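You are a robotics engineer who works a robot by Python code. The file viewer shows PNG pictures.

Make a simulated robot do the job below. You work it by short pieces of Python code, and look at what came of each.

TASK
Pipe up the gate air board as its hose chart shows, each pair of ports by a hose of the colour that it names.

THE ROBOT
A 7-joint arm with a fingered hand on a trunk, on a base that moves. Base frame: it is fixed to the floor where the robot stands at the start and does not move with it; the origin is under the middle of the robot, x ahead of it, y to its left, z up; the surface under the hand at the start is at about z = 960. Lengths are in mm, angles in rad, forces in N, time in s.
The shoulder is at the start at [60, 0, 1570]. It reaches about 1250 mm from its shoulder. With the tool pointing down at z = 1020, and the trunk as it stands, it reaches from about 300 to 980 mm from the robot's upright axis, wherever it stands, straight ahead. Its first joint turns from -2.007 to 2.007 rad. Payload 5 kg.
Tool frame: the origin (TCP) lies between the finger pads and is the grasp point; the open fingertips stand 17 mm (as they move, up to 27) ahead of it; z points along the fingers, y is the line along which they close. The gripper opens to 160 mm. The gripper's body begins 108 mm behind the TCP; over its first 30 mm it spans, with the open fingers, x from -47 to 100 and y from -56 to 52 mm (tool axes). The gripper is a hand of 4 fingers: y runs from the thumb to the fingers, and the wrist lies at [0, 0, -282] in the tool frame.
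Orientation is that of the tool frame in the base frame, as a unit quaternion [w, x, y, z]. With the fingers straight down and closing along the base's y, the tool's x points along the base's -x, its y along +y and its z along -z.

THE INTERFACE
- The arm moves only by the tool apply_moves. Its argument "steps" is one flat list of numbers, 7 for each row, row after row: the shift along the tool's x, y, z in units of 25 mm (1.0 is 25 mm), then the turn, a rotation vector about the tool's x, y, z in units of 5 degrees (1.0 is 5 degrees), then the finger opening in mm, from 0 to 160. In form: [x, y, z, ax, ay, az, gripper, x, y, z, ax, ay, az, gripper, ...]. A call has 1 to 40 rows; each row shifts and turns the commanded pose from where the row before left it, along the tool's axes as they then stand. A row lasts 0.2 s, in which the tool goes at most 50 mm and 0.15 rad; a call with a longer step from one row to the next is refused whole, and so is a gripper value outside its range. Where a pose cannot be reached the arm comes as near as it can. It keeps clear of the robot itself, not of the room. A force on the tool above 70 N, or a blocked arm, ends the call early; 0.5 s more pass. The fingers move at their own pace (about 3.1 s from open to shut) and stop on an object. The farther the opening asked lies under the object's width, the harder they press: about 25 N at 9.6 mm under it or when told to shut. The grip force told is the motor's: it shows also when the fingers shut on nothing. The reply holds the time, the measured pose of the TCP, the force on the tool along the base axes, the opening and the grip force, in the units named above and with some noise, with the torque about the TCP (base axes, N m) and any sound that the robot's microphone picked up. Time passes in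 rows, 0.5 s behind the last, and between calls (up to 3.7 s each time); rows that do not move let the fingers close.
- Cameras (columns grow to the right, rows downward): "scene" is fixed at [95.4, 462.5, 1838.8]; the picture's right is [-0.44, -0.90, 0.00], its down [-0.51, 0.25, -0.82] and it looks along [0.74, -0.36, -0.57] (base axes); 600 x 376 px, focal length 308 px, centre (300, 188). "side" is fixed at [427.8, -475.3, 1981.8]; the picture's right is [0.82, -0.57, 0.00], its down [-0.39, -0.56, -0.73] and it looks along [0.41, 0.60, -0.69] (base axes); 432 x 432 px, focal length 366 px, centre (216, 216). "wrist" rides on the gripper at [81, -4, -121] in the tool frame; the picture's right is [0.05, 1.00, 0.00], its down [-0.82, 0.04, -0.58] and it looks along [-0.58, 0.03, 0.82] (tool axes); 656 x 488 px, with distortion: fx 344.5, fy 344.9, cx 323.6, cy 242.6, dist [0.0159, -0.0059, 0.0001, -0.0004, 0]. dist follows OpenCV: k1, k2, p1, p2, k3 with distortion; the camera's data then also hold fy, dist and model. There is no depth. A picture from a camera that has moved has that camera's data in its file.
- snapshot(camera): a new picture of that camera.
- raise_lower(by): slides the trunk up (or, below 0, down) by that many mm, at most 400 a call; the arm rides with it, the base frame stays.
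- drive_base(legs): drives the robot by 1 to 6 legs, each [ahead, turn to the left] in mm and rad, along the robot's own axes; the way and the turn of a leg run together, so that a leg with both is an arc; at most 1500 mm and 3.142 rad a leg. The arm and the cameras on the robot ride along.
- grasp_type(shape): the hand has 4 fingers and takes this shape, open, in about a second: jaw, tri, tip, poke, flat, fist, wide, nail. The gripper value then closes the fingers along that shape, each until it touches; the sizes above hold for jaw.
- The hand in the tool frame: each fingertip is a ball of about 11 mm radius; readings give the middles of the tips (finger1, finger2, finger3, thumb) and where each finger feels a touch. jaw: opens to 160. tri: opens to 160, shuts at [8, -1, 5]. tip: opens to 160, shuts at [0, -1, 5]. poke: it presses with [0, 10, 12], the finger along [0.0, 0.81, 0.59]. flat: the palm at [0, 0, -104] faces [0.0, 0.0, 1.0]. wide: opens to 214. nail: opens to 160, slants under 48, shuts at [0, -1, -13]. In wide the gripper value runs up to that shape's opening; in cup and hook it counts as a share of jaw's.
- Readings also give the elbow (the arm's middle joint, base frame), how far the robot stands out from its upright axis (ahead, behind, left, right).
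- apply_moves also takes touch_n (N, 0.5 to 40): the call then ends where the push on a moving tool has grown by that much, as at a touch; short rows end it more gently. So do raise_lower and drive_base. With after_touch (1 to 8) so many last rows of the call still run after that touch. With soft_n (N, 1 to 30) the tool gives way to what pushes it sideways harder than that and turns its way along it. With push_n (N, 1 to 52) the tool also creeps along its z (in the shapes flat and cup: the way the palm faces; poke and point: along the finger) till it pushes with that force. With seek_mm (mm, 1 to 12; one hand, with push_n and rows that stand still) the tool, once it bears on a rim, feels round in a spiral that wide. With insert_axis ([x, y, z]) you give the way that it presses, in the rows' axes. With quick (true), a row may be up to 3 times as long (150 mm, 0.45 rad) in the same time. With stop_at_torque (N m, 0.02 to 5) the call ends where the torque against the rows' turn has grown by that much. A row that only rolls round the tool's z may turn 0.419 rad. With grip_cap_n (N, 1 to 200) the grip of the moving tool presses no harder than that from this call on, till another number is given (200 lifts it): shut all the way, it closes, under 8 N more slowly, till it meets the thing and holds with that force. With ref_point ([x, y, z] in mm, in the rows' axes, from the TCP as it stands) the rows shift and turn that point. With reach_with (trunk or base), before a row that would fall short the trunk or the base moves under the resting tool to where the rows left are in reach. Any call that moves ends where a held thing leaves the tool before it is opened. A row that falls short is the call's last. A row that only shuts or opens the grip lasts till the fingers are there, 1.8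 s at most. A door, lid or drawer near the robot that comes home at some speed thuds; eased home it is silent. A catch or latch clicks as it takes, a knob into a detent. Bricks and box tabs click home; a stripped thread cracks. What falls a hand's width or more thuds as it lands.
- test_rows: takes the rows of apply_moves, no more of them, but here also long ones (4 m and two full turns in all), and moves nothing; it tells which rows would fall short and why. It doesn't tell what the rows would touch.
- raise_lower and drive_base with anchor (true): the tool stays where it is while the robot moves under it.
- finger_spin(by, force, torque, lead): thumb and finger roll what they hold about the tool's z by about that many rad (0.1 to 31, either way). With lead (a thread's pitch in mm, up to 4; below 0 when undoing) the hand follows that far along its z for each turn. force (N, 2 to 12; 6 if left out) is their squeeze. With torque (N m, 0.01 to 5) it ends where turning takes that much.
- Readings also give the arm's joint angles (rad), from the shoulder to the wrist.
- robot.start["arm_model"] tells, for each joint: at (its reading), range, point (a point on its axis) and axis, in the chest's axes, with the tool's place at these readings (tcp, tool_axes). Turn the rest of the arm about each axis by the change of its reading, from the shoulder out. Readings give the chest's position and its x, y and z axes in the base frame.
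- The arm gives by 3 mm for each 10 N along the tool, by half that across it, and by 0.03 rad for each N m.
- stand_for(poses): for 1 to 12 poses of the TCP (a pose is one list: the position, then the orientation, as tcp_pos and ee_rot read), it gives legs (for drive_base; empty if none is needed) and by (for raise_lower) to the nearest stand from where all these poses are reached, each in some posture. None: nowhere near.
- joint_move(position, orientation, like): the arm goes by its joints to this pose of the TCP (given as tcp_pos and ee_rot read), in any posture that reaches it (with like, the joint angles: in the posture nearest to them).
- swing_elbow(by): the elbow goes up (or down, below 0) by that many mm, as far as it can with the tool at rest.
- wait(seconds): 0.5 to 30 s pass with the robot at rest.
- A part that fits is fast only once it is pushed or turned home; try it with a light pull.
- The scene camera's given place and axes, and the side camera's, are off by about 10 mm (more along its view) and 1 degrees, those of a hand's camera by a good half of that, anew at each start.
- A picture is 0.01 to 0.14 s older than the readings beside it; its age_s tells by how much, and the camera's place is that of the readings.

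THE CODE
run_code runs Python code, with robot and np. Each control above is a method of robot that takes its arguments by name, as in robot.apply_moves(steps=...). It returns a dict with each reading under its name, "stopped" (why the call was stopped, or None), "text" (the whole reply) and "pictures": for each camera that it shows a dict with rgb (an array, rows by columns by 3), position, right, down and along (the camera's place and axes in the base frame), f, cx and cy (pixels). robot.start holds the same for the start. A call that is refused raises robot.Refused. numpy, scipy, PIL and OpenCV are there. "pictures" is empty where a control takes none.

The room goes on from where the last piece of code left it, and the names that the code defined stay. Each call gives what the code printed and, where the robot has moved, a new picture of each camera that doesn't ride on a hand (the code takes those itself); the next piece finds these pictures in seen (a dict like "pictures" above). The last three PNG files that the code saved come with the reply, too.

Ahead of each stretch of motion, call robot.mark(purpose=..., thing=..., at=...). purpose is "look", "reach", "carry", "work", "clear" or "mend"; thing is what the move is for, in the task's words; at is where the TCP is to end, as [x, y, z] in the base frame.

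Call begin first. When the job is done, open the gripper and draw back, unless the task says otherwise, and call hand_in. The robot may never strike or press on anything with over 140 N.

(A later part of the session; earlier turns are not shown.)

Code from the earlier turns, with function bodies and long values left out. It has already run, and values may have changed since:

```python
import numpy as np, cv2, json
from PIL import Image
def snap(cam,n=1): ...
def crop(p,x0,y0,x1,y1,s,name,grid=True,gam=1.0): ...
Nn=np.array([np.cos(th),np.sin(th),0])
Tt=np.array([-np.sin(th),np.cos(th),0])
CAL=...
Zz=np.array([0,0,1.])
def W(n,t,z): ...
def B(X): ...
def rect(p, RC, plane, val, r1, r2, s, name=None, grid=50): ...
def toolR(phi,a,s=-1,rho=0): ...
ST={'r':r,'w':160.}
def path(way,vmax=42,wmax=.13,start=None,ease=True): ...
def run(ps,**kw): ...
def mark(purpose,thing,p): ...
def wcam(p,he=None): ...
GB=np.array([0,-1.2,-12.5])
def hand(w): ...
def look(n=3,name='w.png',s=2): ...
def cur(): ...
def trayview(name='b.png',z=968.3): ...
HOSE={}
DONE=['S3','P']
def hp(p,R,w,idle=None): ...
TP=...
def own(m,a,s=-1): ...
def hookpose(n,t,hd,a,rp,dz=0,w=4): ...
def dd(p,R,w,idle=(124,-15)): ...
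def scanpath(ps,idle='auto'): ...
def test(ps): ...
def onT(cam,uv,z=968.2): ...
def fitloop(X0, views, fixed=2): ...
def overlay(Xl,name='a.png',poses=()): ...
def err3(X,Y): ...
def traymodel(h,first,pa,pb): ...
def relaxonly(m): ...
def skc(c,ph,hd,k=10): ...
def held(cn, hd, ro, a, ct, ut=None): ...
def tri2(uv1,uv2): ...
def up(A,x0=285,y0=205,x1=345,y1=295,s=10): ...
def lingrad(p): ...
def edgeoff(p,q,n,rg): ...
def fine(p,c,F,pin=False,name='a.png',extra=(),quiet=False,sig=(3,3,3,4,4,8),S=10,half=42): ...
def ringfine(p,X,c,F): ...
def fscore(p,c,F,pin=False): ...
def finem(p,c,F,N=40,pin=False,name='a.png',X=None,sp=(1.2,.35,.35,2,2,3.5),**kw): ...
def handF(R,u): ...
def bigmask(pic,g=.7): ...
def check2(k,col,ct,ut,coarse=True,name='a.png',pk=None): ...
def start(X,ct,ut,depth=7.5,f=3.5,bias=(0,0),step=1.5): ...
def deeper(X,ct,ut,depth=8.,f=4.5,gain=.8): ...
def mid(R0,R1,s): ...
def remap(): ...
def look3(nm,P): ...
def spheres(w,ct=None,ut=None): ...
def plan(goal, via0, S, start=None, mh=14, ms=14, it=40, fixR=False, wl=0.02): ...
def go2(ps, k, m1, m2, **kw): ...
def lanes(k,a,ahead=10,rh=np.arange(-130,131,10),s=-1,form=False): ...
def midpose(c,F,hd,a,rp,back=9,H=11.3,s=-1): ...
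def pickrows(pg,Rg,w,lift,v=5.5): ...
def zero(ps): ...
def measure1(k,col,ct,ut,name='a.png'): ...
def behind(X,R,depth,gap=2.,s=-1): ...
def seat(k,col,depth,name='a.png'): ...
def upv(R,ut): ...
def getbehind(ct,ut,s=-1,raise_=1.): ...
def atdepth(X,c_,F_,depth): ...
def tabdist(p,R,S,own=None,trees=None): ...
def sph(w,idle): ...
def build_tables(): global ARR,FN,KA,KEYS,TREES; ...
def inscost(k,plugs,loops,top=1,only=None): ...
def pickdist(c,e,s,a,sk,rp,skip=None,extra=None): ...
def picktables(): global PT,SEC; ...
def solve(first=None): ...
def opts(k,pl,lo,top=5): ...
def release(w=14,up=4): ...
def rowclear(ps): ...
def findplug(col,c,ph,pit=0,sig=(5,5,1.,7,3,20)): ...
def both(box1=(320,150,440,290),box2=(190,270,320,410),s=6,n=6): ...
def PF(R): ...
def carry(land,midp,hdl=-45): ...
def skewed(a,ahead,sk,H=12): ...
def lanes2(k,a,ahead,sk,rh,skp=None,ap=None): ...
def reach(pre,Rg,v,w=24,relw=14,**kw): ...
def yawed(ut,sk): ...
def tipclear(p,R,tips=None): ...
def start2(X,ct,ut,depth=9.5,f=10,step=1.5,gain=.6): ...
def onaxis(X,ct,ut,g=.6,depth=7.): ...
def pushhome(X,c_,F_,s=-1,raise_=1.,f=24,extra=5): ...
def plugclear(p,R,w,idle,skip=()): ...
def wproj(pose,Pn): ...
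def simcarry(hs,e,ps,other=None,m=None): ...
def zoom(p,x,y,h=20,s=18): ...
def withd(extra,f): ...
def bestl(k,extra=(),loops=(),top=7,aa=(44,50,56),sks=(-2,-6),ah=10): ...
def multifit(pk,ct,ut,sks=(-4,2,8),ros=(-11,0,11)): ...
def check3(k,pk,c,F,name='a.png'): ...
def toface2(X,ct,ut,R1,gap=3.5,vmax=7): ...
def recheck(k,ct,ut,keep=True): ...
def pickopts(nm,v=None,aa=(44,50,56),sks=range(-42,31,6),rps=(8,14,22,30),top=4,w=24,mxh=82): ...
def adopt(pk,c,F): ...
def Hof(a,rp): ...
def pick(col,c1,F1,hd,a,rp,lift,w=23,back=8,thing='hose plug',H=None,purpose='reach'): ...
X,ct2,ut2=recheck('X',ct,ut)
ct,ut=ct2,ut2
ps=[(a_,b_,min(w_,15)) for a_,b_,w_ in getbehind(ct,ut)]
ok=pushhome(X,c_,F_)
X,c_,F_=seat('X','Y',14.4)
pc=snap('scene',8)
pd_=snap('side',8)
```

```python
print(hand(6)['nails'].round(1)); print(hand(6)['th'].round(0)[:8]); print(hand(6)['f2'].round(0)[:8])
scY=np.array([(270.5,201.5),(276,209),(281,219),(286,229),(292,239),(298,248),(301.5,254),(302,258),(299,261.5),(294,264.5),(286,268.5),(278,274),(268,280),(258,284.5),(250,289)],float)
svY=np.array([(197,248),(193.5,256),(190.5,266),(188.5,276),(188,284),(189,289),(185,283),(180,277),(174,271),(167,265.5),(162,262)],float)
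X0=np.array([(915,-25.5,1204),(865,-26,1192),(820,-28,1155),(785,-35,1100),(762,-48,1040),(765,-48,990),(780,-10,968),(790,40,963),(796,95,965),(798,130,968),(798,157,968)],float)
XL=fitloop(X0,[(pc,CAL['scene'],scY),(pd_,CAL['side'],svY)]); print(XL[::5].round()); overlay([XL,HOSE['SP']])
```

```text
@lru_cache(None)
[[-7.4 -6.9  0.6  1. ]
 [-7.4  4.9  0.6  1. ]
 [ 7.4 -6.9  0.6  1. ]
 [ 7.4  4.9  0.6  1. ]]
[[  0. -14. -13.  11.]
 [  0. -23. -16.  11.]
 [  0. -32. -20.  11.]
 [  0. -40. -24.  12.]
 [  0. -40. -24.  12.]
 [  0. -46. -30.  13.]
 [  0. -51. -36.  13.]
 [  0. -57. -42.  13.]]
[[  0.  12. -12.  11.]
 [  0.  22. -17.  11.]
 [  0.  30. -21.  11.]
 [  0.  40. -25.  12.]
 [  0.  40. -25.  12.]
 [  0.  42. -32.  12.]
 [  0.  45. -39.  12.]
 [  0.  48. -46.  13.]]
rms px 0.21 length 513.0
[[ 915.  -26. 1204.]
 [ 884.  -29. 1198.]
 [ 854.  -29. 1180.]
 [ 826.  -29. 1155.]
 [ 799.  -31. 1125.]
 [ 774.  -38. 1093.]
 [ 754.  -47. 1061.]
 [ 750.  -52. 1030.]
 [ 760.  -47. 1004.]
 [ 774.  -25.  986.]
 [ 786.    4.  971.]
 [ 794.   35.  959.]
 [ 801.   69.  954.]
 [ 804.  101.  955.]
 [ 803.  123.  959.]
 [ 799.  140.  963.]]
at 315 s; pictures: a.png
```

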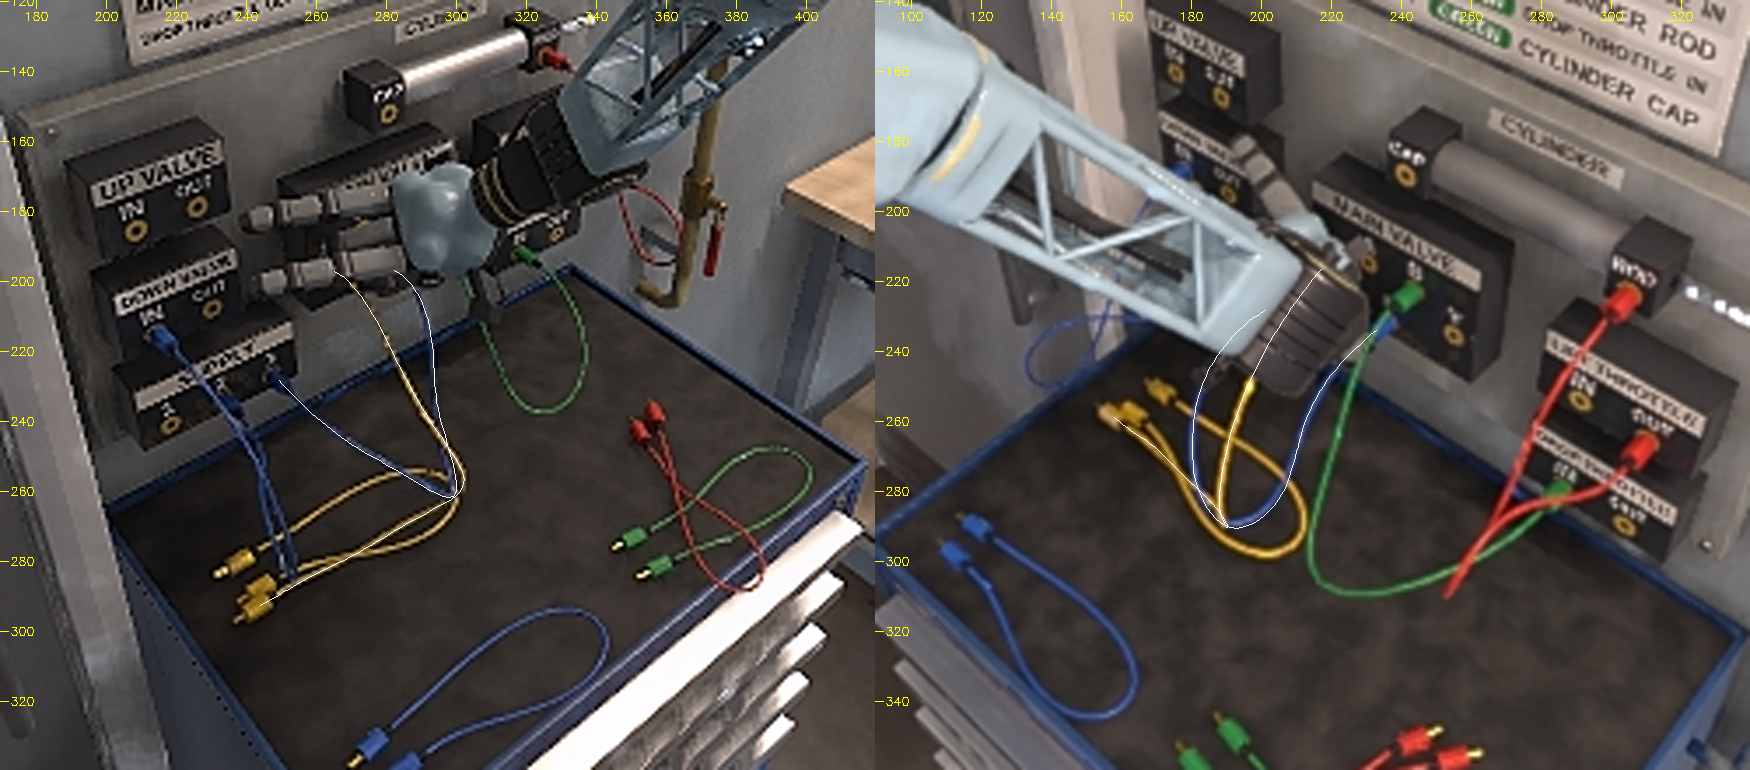

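```python
XL[:,2]=np.maximum(XL[:,2],962.5); HOSE['XL']=XL[:52]; remap()
for hd in (-25,-10,5,20):
  for a in (50,58):
    for rp in (10,17):
      ph_,Rh=hookpose(780,15,hd,a,rp,dz=.8,w=4); print(hd,a,rp,dd(ph_,Rh,4),dd(ph_+Zz*20,Rh,4)[1][:1],plugclear(ph_,Rh,4,(124,-15))[:1])
im=[rect(snap(cm,8),CAL[cm],'z',963.5,(-120,200),(720,880),4) for cm in ('side','scene')]; Image.fromarray(np.vstack(im)).save('a.png')
```

```text
-25 50 10 ([(11, 'f1', 'tray'), (56, 'f1', 'rimL')], [(1, 'th', 'XL'), (18, 'th', 'SP')]) [(5, 'th', 'SP')] [(-5, 'f1', 'Y1b')]
-25 50 17 ([(26, 'f1', 'tray'), (64, 'f1', 'rimL')], [(0, 'th', 'XL'), (23, 'th', 'SP')]) [(8, 'th', 'XL')] [(11, 'f1', 'Y1b')]
-25 58 10 ([(15, 'f1', 'tray'), (58, 'f1', 'rimL')], [(-1, 'th', 'XL'), (11, 'th', 'SP')]) [(0, 'th', 'SP')] [(-1, 'f1', 'Y1b')]
-25 58 17 ([(30, 'f1', 'tray'), (66, 'f3', 'plugS2')], [(-2, 'th', 'XL'), (14, 'f3', 'SP')]) [(3, 'th', 'SP')] [(15, 'f1', 'Y1b')]
-10 50 10 ([(11, 'f1', 'tray'), (53, 'f1', 'rimL')], [(-4, 'th', 'XL'), (5, 'th', 'SP')]) [(-7, 'th', 'SP')] [(8, 'f1', 'Y2a')]
-10 50 17 ([(26, 'f1', 'tray'), (62, 'f1', 'rimL')], [(-3, 'th', 'XL'), (10, 'th', 'SP')]) [(-3, 'th', 'SP')] [(19, 'f1', 'Y2a')]
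-10 58 10 ([(15, 'f1', 'tray'), (55, 'f1', 'rimL')], [(-7, 'th', 'XL'), (-3, 'th', 'SP')]) [(-11, 'th', 'SP')] [(10, 'f1', 'Y2a')]
-10 58 17 ([(30, 'f1', 'tray'), (65, 'f1', 'rimL')], [(-5, 'th', 'XL'), (2, 'th', 'SP')]) [(-8, 'th', 'SP')] [(22, 'f1', 'Y2a')]
5 50 10 ([(11, 'f1', 'tray'), (60, 'f1', 'rimL')], [(-9, 'th', 'XL'), (-7, 'th', 'SP')]) [(-14, 'th', 'XL')] [(35, 'f3', 'Y2a')]
5 50 17 ([(26, 'f1', 'tray'), (68, 'f1', 'rimL')], [(-7, 'th', 'XL'), (-2, 'th', 'SP')]) [(-13, 'th', 'SP')] [(46, 'f1', 'Y2a')]
5 58 10 ([(15, 'f1', 'tray'), (62, 'f1', 'rimL')], [(-14, 'th', 'SP'), (-14, 'th', 'XL')]) [(-13, 'th', 'XL')] [(31, 'f3', 'Y2a')]
5 58 17 ([(30, 'f1', 'tray'), (71, 'f1', 'rimL')], [(-12, 'th', 'XL'), (-10, 'th', 'SP')]) [(-14, 'th', 'XL')] [(47, 'f3', 'Y2a')]
20 50 10 ([(11, 'f1', 'tray'), (76, 'f1', 'rimL')], [(-16, 'th', 'SP'), (-14, 'th', 'XL')]) [(-13, 'th', 'XL')] [(49, 'f3', 'Y2a')]
20 50 17 ([(26, 'f1', 'tray'), (81, 'cam', 'rimF')], [(-12, 'th', 'SP'), (-10, 'th', 'XL')]) [(-15, 'th', 'SP')] [(61, 'f3', 'Y2a')]
20 58 10 ([(15, 'f1', 'tray'), (77, 'f1', 'rimL')], [(-20, 'body', 'XL'), (-9, 'th', 'SP')]) [(-13, 'th', 'XL')] [(44, 'f3', 'Y2a')]
20 58 17 ([(30, 'f1', 'tray'), (86, 'f1', 'rimL')], [(-17, 'body', 'XL'), (-14, 'th', 'SP')]) [(-11, 'th', 'SP')] [(56, 'f3', 'Y2a')]
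at 315 s; pictures: a.png
```

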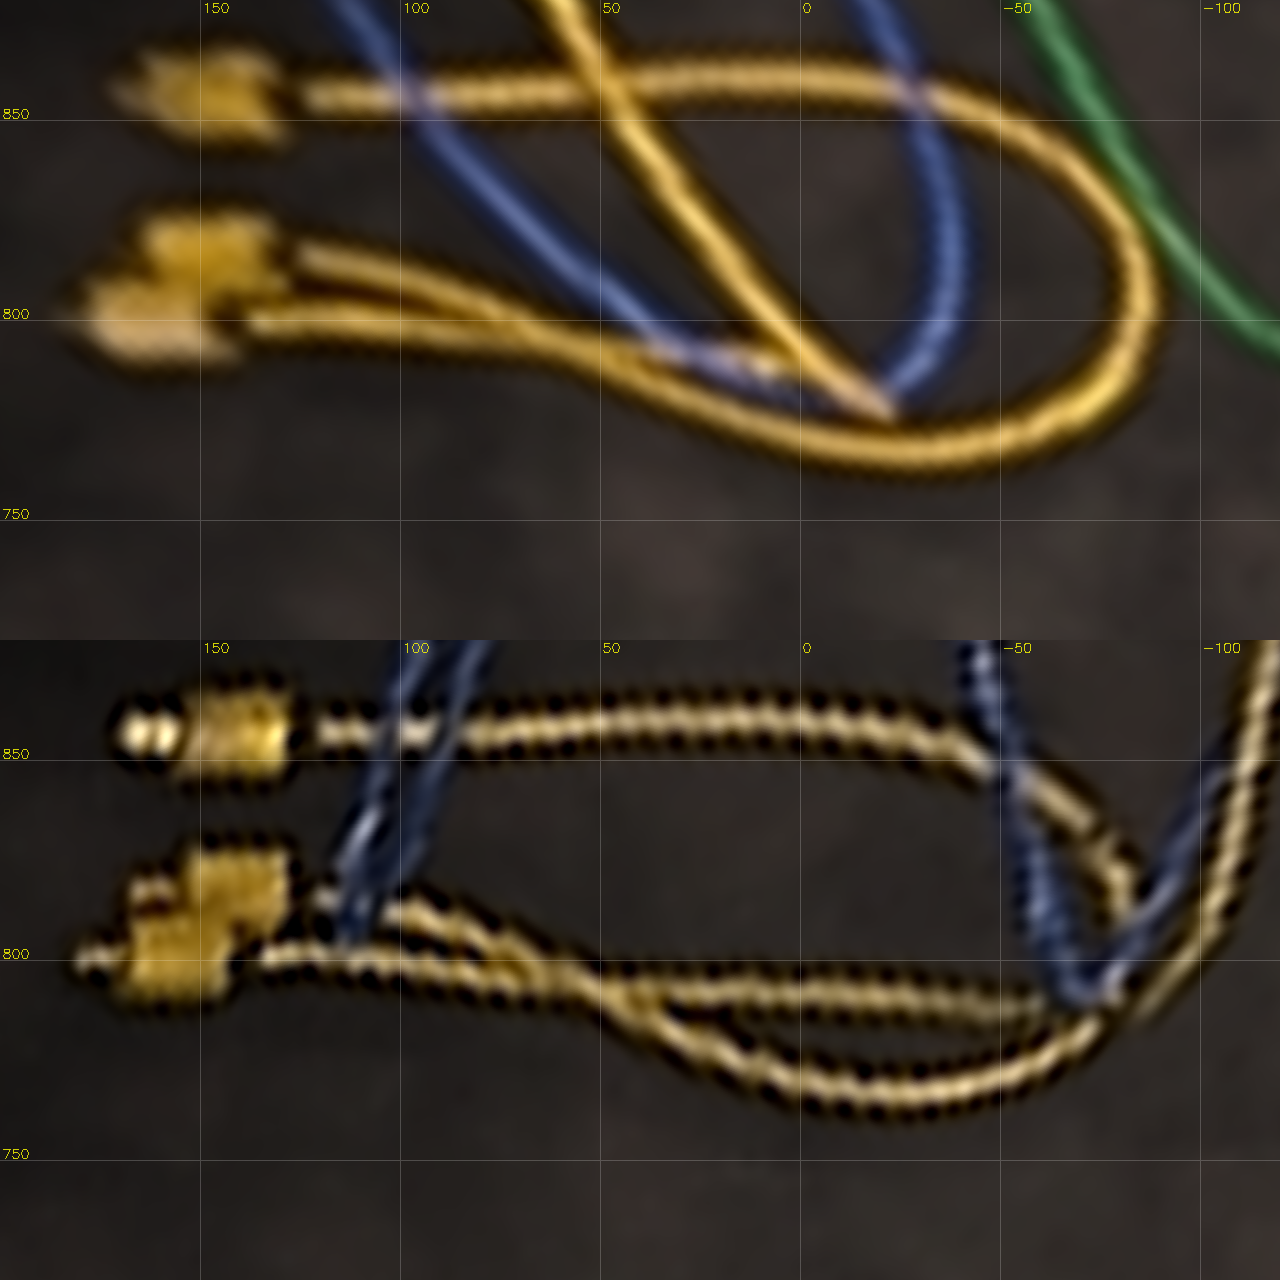

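```python
ph_,Rh=hookpose(781,12,-20,49,16,dz=.8,w=4); pre=ph_+Zz*20-Nn*8
print(dd(ph_,Rh,4),dd(pre,Rh,4),plugclear(ph_,Rh,4,(124,-15)))
v=[(W(830,-15,1235),toolR(0,53,-1,33)),(W(700,25,1140),toolR(-10,50,-1,22)),(W(700,30,1010),toolR(-20,49,-1,16))]
rel=release(14); way=plan((pre,Rh),v,spheres(8),start=rel[-1][:2],ms=30)
w0=ST['w']; ST['w']=14; ps=rel+path([(p_,R_,w_) for (p_,R_),w_ in zip(way,(14,6,4,4))],start=rel[-1][:2]); ST['w']=w0
test(ps); rowclear(ps); print([B(x[0]).round().astype(int).tolist() for x in ps])
```

```text
([(24, 'f1', 'tray'), (63, 'f1', 'rimL')], [(-3, 'th', 'XL'), (18, 'th', 'SP')]) ([(44, 'f1', 'tray'), (66, 'f3', 'plugS2')], [(8, 'th', 'XL'), (9, 'th', 'SP')]) [(9, 'f1', 'Y2a'), (12, 'f1', 'Y1b')]
plan cost 577.8 -> 12.4 [[837.0, -32.0, 1210.0], [715.0, -48.0, 1099.0], [707.0, -13.0, 1010.0]]
15 rows [(-2, 'nails', 'plugX', 0), (0, 'th', 'BT', 1), (2, 'nails', 'XL', 1), (9, 'th', 'SP', 14), (9, 'th', 'plugP', 0), (25, 'f3', 'UP', 2)] 
  every row is in reach
fingertips at the last pose, as now bent (base frame): [[737.0, 326.0, 1013.0], [750.0, 214.0, 999.0], [781.0, 312.0, 1051.0], [745.0, 186.0, 993.0]]
[0, -1, 2, 12, 22, 29, 31, 34, 39, 39, 34, 26, 24, 12, 6]
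[[894, -26, 1203], [884, -28, 1206], [877, -29, 1206], [863, -30, 1207], [847, -32, 1208], [826, -34, 1197], [798, -37, 1174], [768, -41, 1147], [739, -44, 1120], [719, -42, 1090], [711, -30, 1054], [714, -16, 1021], [737, -2, 1002], [765, 9, 993], [779, 14, 989]]
at 315 s; pictures: scene, side
```

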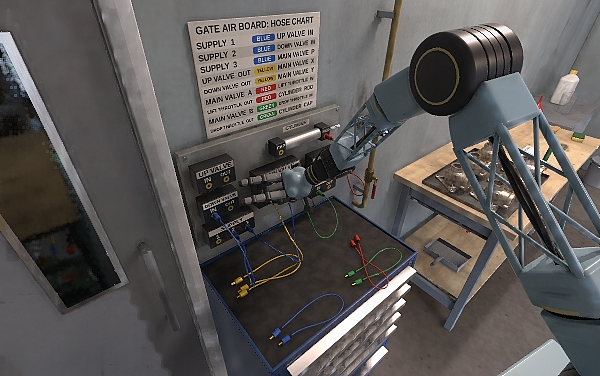

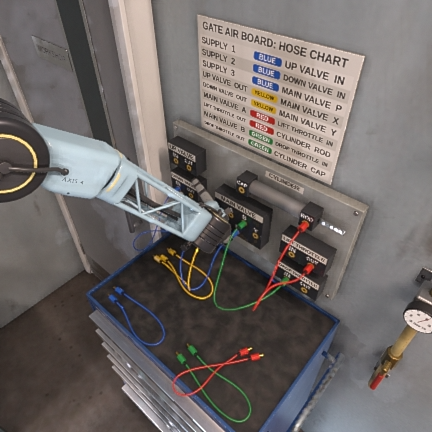

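```python
r=go2(ps,5,('clear','yellow plug in MAIN VALVE X'),('reach','second yellow hose, to draw it clear of the first',ph_))
pk=look(5); im=rect(pk,wcam(pk),'z',963,(-40,90),(740,830),8); Image.fromarray(im).save('a.png')
```

```text
t 316.8 stop None ntz [ 851.2  -27.9 1206.7] F [-0.4 -0.  -0.9] M [0.04, -0.03, 0.04] w 13.9 gf 0.0 q [-0.239, 0.595, -0.155, 1.969, -1.117, -0.415, -0.087]
    fingertips: [[30.0, 123.8, -14.9], [0.2, 18.0, -10.7], [-29.1, 125.2, -15.1], [0.2, -19.9, -13.8]] | joints allow a turn about the tool's z of: [6.283, -3.84]
t 319.9 stop None ntz [778.9  12.3 988.1] F [ 0.3 -0.5 -0.3] M [0.0, -0.04, -0.01] w 3.9 gf 0.1 q [-0.66, 0.97, -0.401, 2.089, -0.147, -0.618, -0.654]
    fingertips: [[30.5, 125.2, -14.8], [-0.6, 12.1, -11.8], [-30.9, 122.1, -12.4], [-1.1, -13.3, -14.7]] | joints allow a turn about the tool's z of: [5.76, -2.967]
at 320 s; pictures: scene, side, w.png, a.png
```

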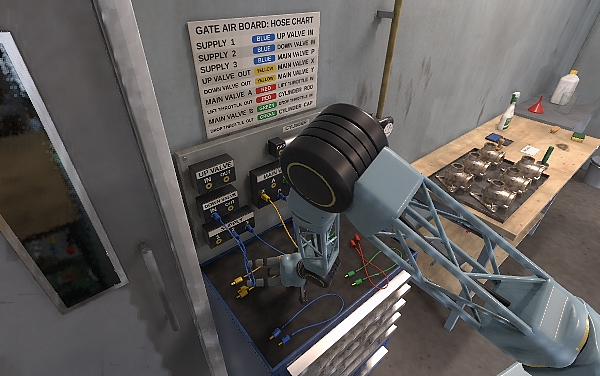

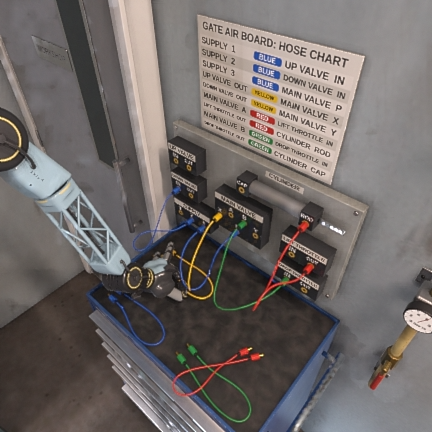

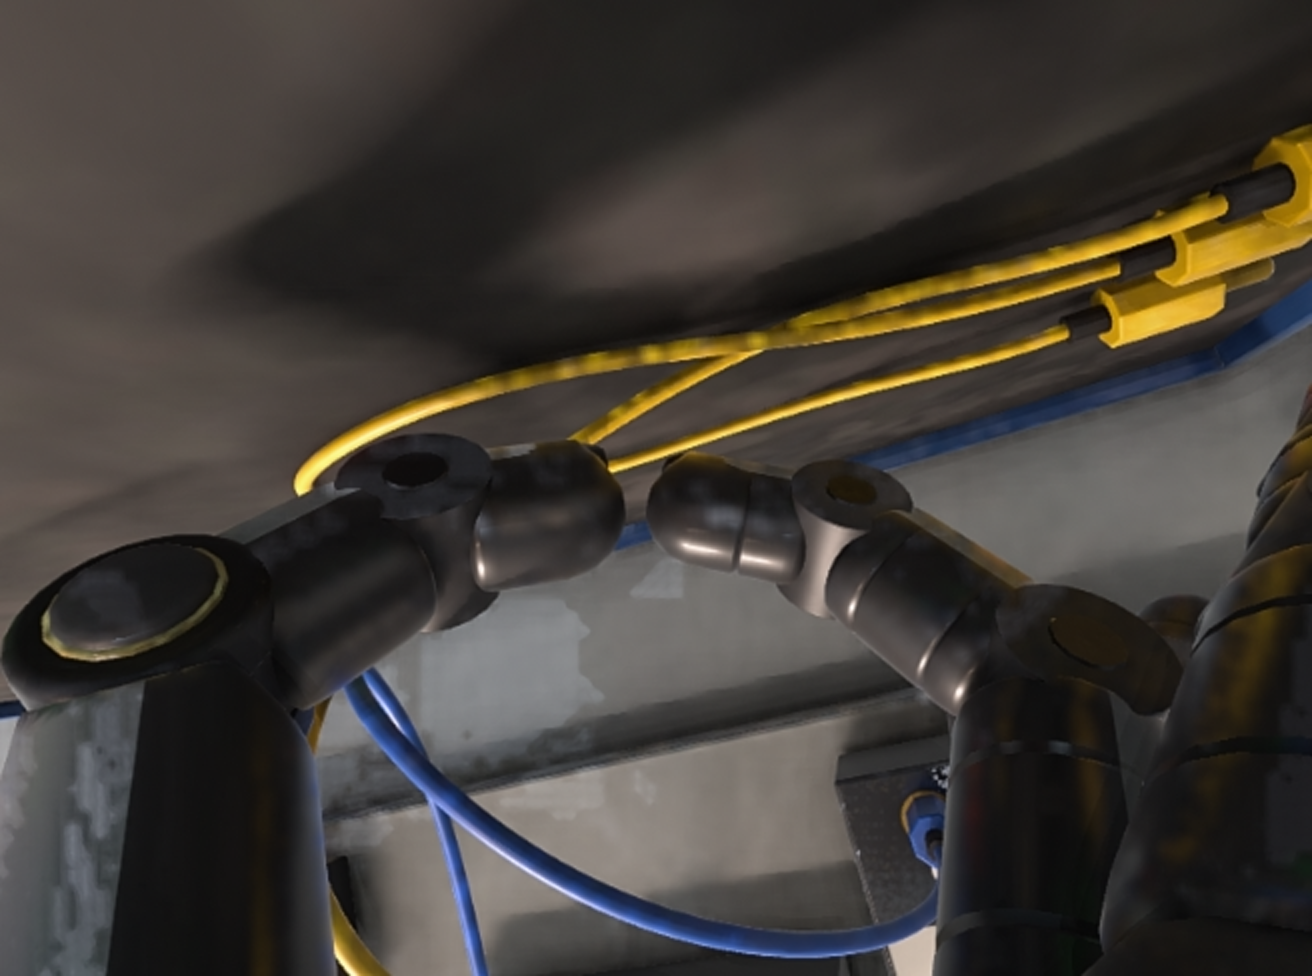

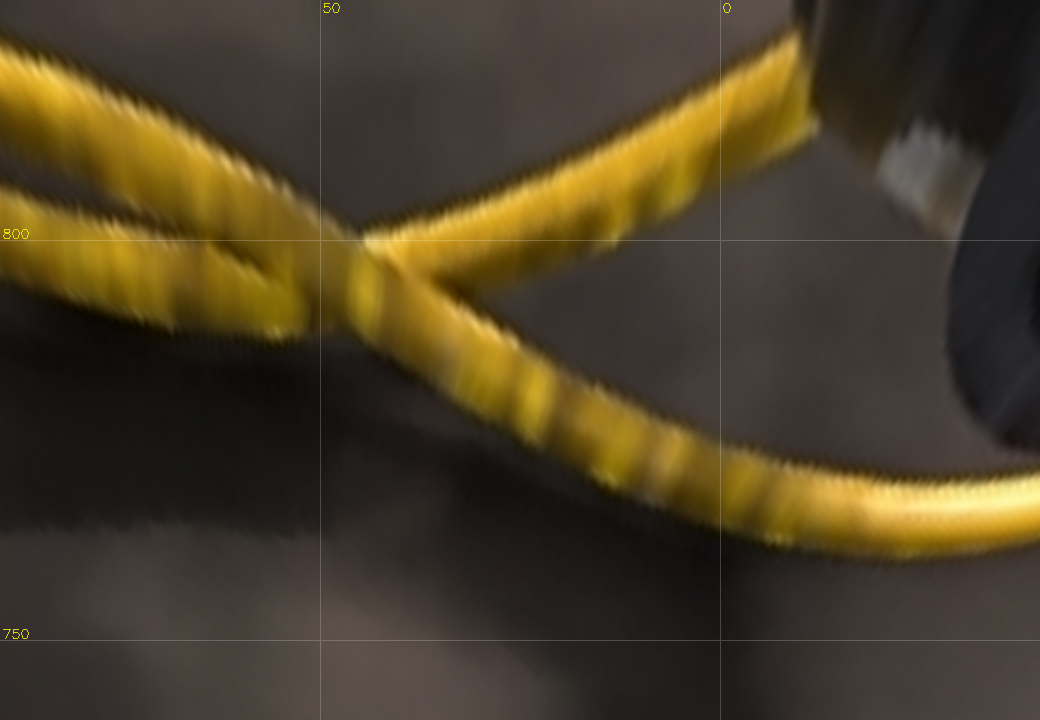

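```python
p,R=cur(); th=np.array(ST['r']['fingertips'][3]); now=B(p+R@th); print(now)
d=W(776,0,972.6)-(p+R@th); dz=d[2]; dxy=d-Zz*dz; print(B(d))
ps=[(p+dxy*.5+Zz*dz*.15,R,4),(p+dxy+Zz*dz*.4,R,4),(p+dxy+Zz*dz*.62,R,4)]+[(p+dxy+Zz*(dz+k),R,4) for k in (5,3.2,1.8,.6,-.6,-1.8)]
r=run(ps,touch_n=2.2); p,R=cur(); print(B(p+R@np.array(r['fingertips'][3])))
pk=look(4)
```

```text
[763.92597132   1.52824243 995.94660321]
[ 12.07402868  -1.52824243 -23.34660321]
t 321.8 stop stopped in row 6: the force on the tool changed by as much as was asked; the commanded pose now lies on the row's line, as far along as the tool got ntz [790.6  10.9 971. ] F [0.9 1.6 1.6] M [-0.09, 0.01, 0.02] w 3.8 gf 0.0 q [-0.648, 1.009, -0.394, 2.046, -0.147, -0.613, -0.651]
    fingertips: [[30.5, 125.2, -14.8], [-0.6, 12.1, -11.8], [-30.9, 122.1, -12.4], [-1.1, -13.3, -14.7]] | joints allow a turn about the tool's z of: [5.585, -2.967] | stopped in row 6: the force on the tool changed by as much as was asked; the commanded pose now lies on the row's line, as far along as the tool got
[776.88043169  -1.13995983 978.80253778]
at 322 s; pictures: scene, side, w.png
```

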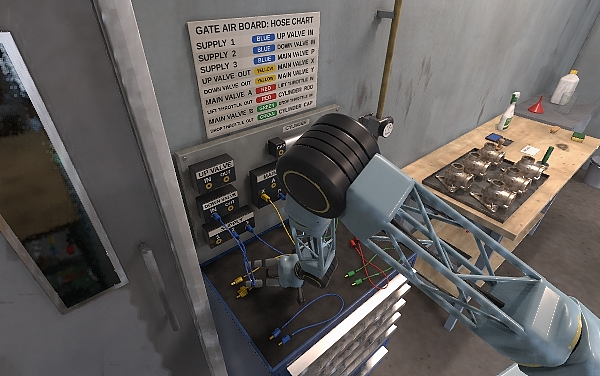

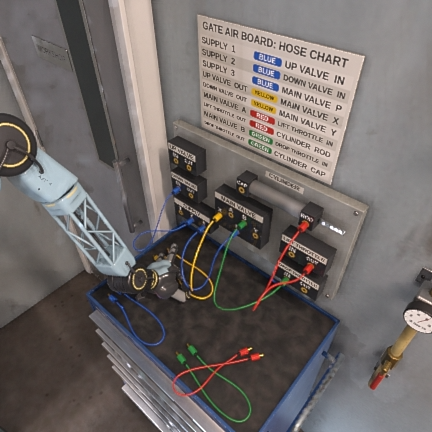

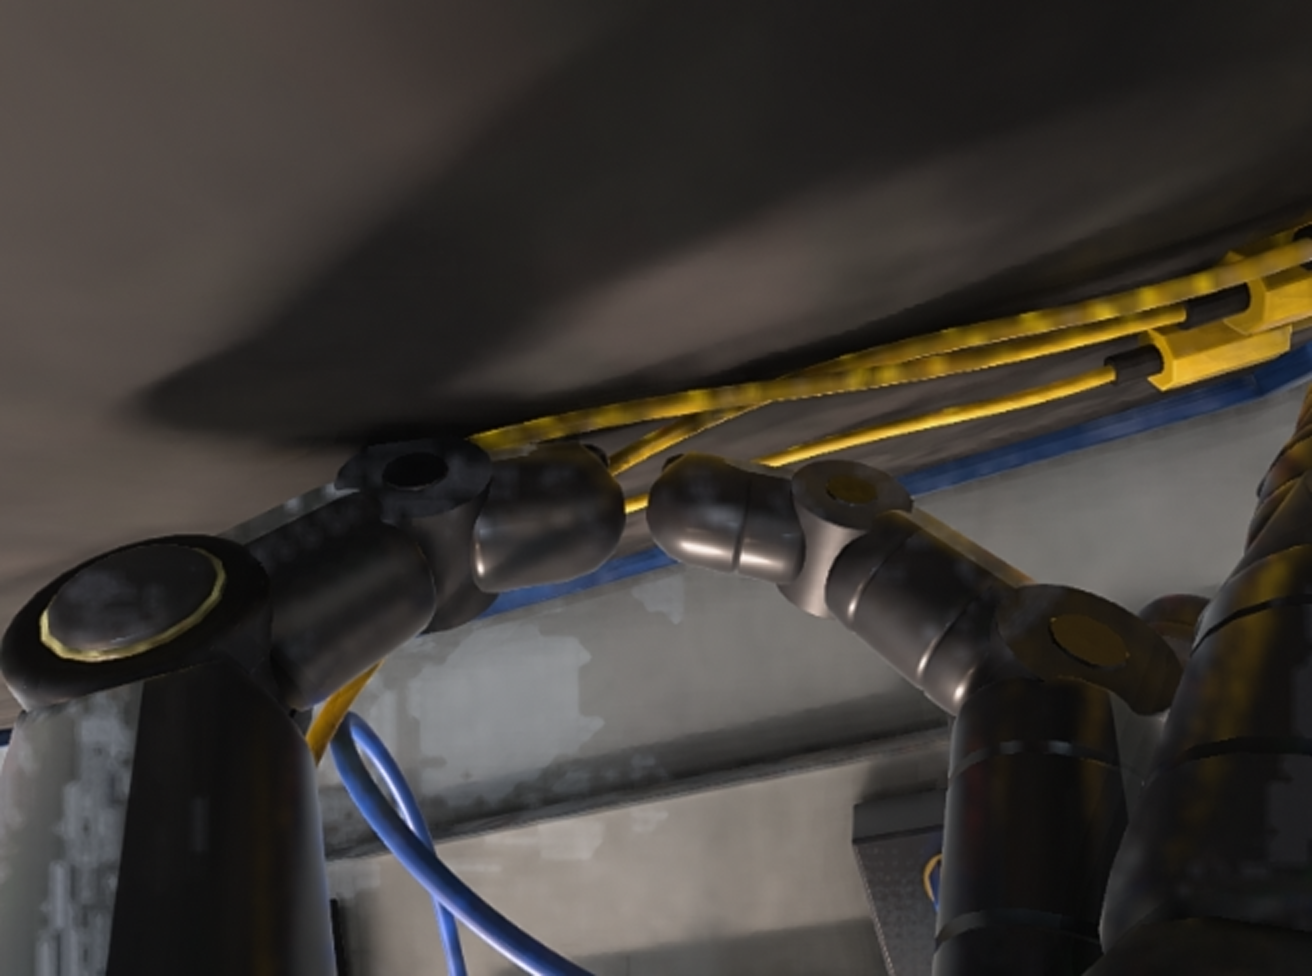

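```python
th=np.array(ST['r']['fingertips'][3]); R1=toolR(-9,51,-1,6); 
p1=W(777,0,974)-R1@th; print(dd(p1,R1,4),plugclear(p1,R1,4,(124,-15)))
P,r_,nm=hp(p1,R1,4,(124,-15)); print([(n_,(P[i]-[0,0,r_[i]]).round(1).tolist()) for i,n_ in enumerate(nm) if P[i,2]-r_[i]<968])
ps=path([(p1+Zz*4.5,R1,4)],vmax=6,wmax=.06,ease=False); test(ps)
```

```text
([(-2, 'f1', 'tray'), (58, 'f1', 'rimL')], [(-6, 'th', 'XL'), (2, 'th', 'SP')]) [(6, 'f1', 'Y2a'), (20, 'f1', 'Y1b')]
[(np.str_('f2'), [781.5, 24.5, 963.0]), (np.str_('f2'), [780.3, 33.4, 967.1]), (np.str_('th'), [777.4, -0.0, 960.7]), (np.str_('th'), [773.7, -8.5, 962.6]), (np.str_('th'), [769.9, -16.9, 964.4]), (np.str_('th'), [766.2, -25.4, 966.3]), (np.str_('th'), [766.2, -25.4, 965.3]), (np.str_('th'), [762.4, -24.4, 964.6]), (np.str_('nails'), [792.6, 5.8, 965.9]), (np.str_('nails'), [794.2, 15.4, 966.9]), (np.str_('nails'), [781.4, 8.6, 956.6]), (np.str_('nails'), [782.9, 18.2, 957.7]), (np.str_('f1'), [774.6, 140.7, 958.1]), (np.str_('f1'), [769.6, 134.1, 961.9]), (np.str_('f1'), [764.6, 127.6, 965.6]), (np.str_('f1'), [772.1, 157.0, 964.2])]
5 rows [(-8, 'th', 'XL', 4), (-1, 'th', 'SP', 4), (3, 'f1', 'tray', 4), (58, 'f1', 'rimL', 3)] 
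  every row is in reach
fingertips at the last pose, as now bent (base frame): [[719.0, 321.0, 973.0], [754.0, 210.0, 978.0], [767.0, 319.0, 1009.0], [754.0, 184.0, 977.0]]
at 322 s; pictures: scene, side
```

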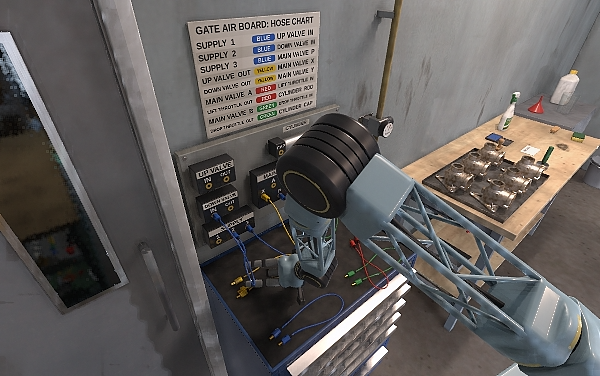

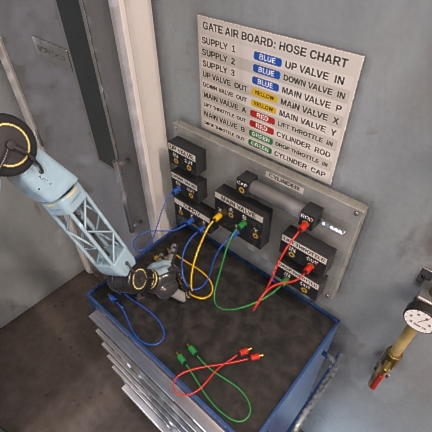

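```python
R1=toolR(-9,51,-1,7.5); p1=W(777,0,974)-R1@th
ps=path([(p1+Zz*5,R1,4)],vmax=6,wmax=.06,ease=False)+[(p1+Zz*k,R1,4) for k in (3.8,2.6,1.4,.2,-1)]
r=run(ps,touch_n=2.5); p,R=cur(); print(B(p+R@np.array(r['fingertips'][3])))
pk=look(4)
```

```text
t 324.1 stop stopped in row 9: the force on the tool changed by as much as was asked; the commanded pose now lies on the row's line, as far along as the tool got ntz [788.7  12.6 967.6] F [-0.5 -0.6  2.1] M [-0.06, 0.0, 0.01] w 4.7 gf 0.1 q [-0.646, 1.005, -0.417, 2.026, -0.314, -0.562, -0.747]
    fingertips: [[30.5, 125.2, -14.8], [-0.6, 12.1, -11.8], [-30.9, 122.1, -12.4], [-0.1, -14.7, -13.6]] | joints allow a turn about the tool's z of: [5.934, -2.967] | stopped in row 9: the force on the tool changed by as much as was asked; the commanded pose now lies on the row's line, as far along as the tool got
[777.89502371  -1.89763863 976.27248317]
at 324 s; pictures: scene, side, w.png
```

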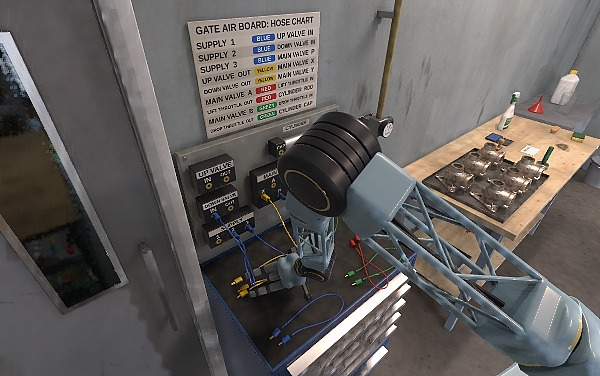

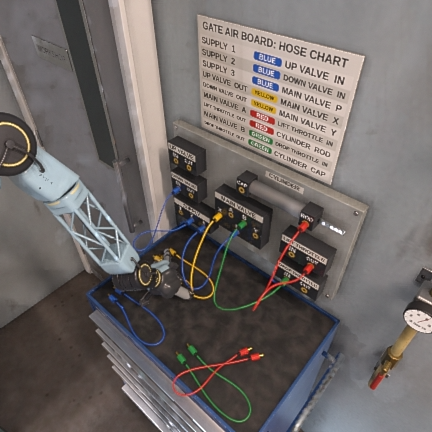

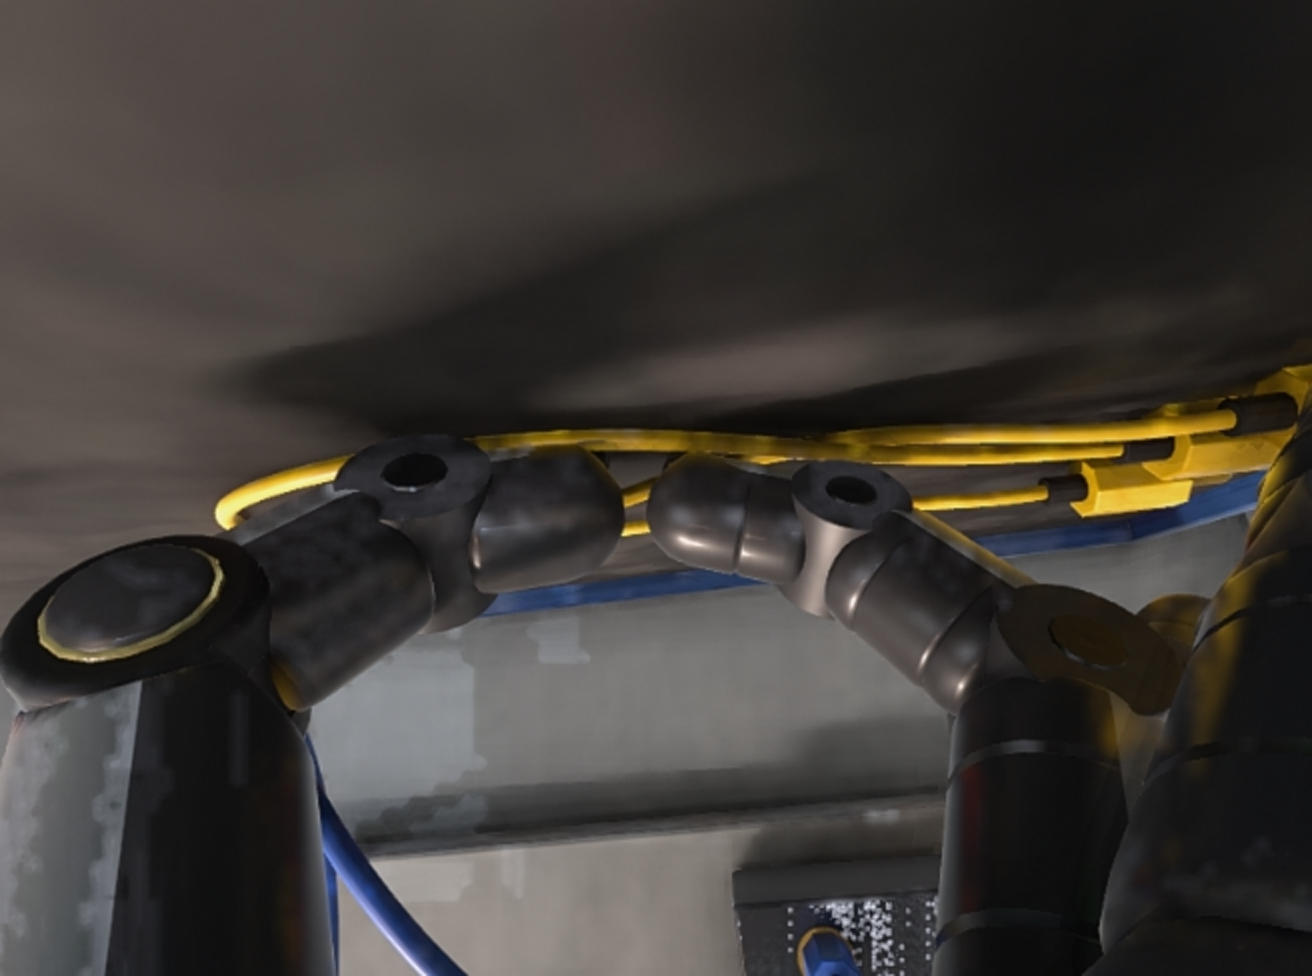

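```python
p,R=cur(); tgt=p-Nn*60-Tt*2
mark('work','second yellow hose, drawn clear of the first',p-Nn*125-Tt*35)
ps=path([(tgt,R,4)],vmax=12); r=run(ps); pk=look(4); trayview()
```

```text
t 325.8 stop None ntz [727.6  11.1 966.5] F [ 1.4 -0.1  2. ] M [-0.1, 0.01, 0.01] w 4.1 gf 0.0 q [-0.689, 0.991, -0.44, 2.169, -0.262, -0.677, -0.782]
    fingertips: [[30.5, 125.2, -14.8], [-0.6, 12.1, -11.8], [-30.9, 122.1, -12.4], [-0.1, -14.7, -13.6]] | joints allow a turn about the tool's z of: [5.76, -2.793]
at 326 s; pictures: scene, side, w.png, b.png
```

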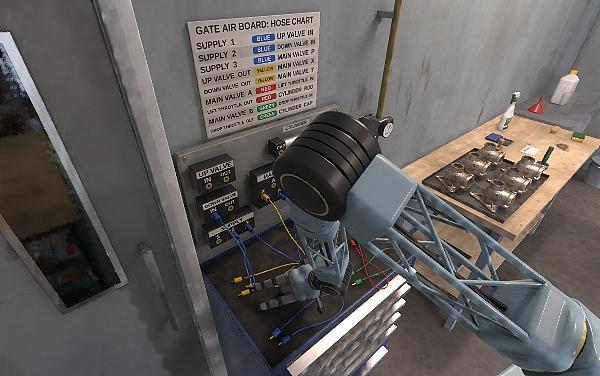

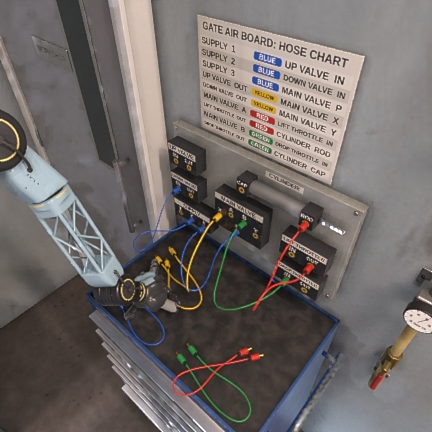

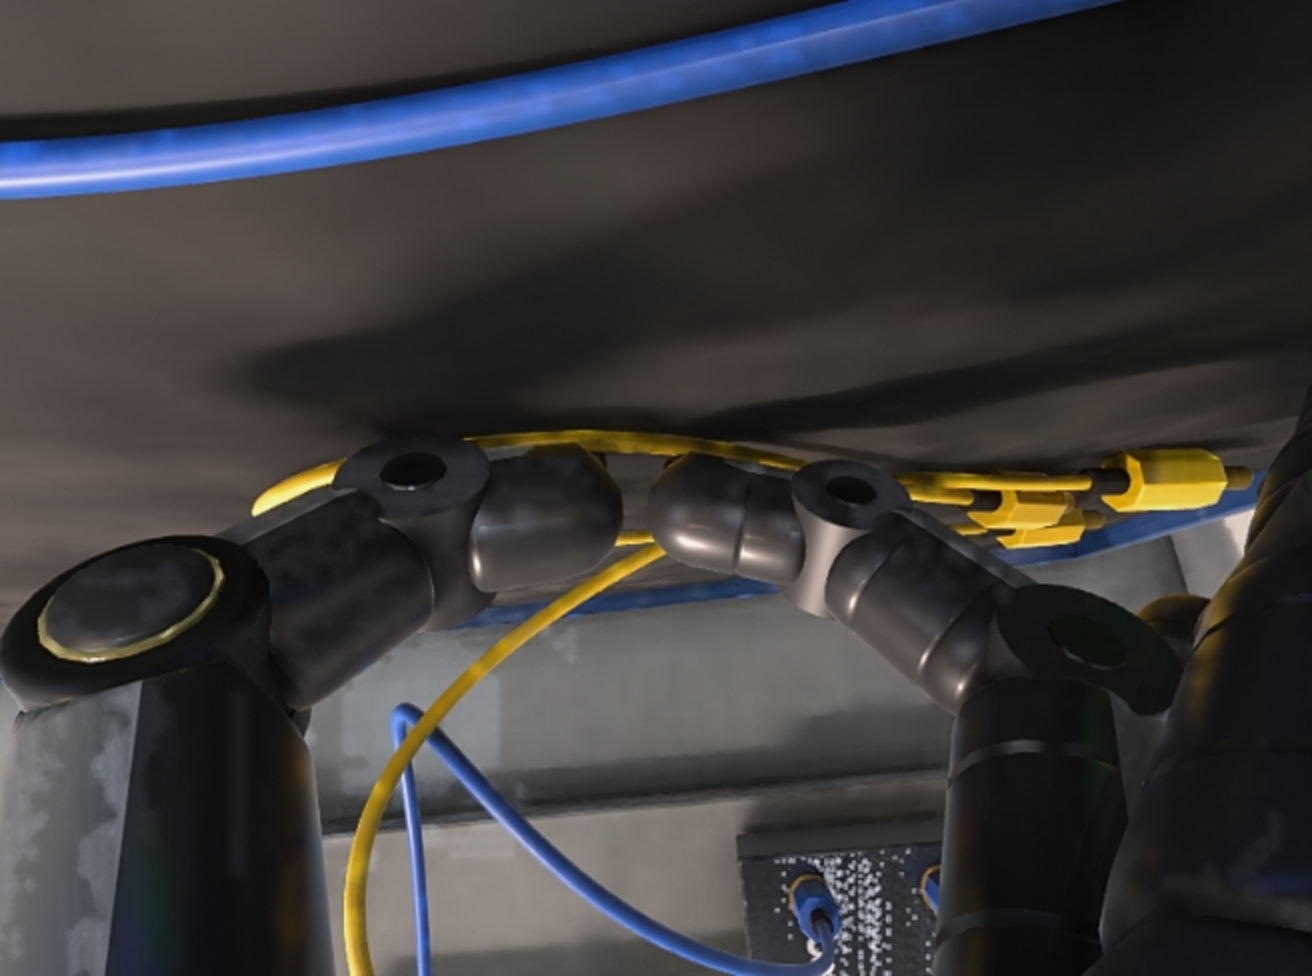

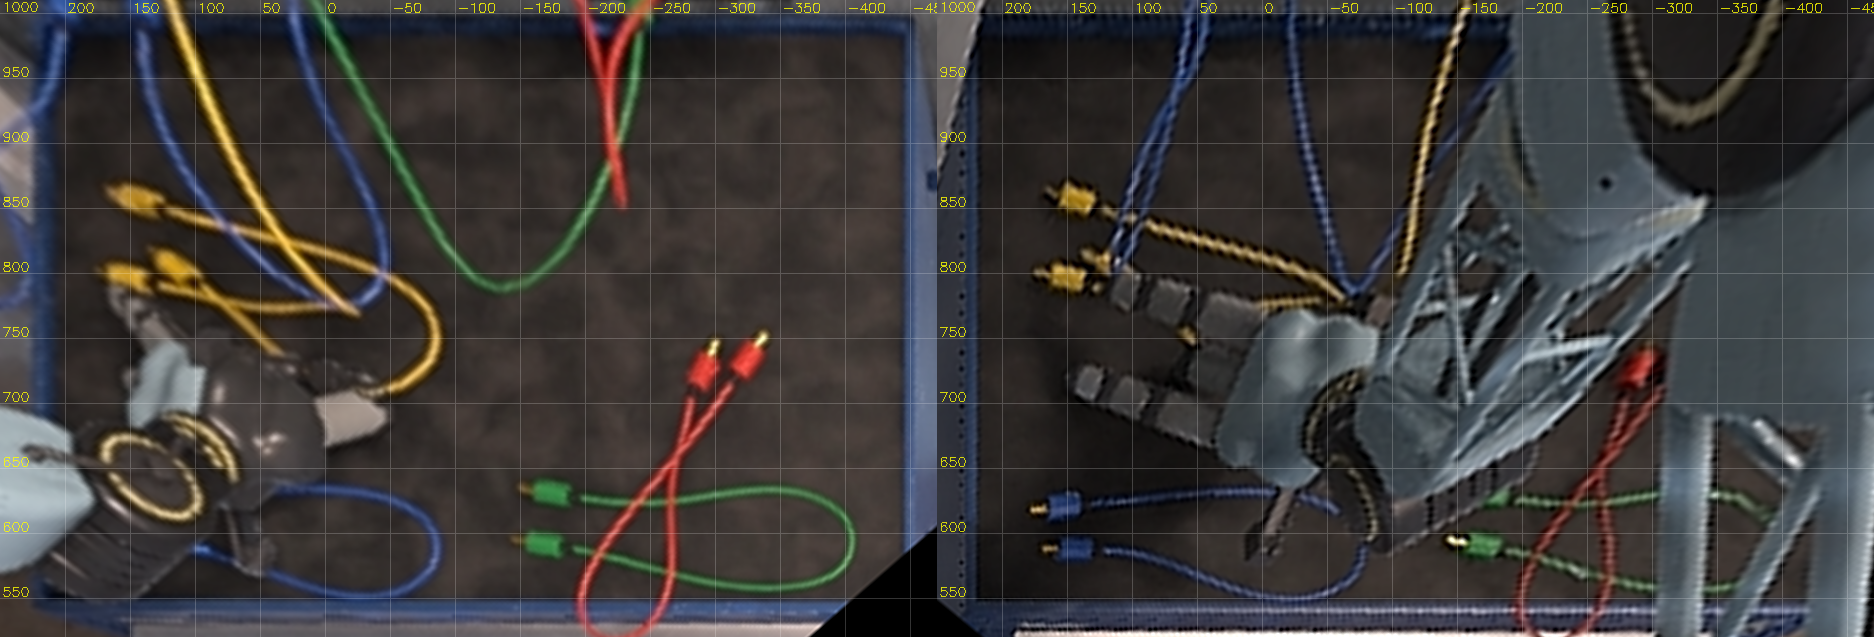

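```python
p,R=cur(); tgt=p-Nn*52-Tt*42+Zz*.3; print(dd(tgt,R,4),plugclear(tgt,R,4,(124,-15)))
ps=path([(tgt,R,4)],vmax=14); r=run(ps); pk=look(4); trayview()
```

```text
([(5, 'f1', 'tray'), (31, 'cam', 'rimF')], [(75, 'f3', 'SD'), (81, 'f2', 'SP')]) [(40, 'f1', 'B1a'), (43, 'th', 'G2a')]
t 327.6 stop None ntz [675.1 -31.2 966.5] F [-0.3  0.6  1.3] M [-0.03, 0.02, 0.02] w 4.1 gf 0.1 q [-0.639, 0.991, -0.464, 2.29, -0.298, -0.813, -0.813]
    fingertips: [[30.5, 125.2, -14.8], [-0.6, 12.1, -11.8], [-30.9, 122.1, -12.4], [-0.1, -14.7, -13.6]] | joints allow a turn about the tool's z of: [5.934, -2.618]
at 328 s; pictures: scene, side, w.png, b.png
```

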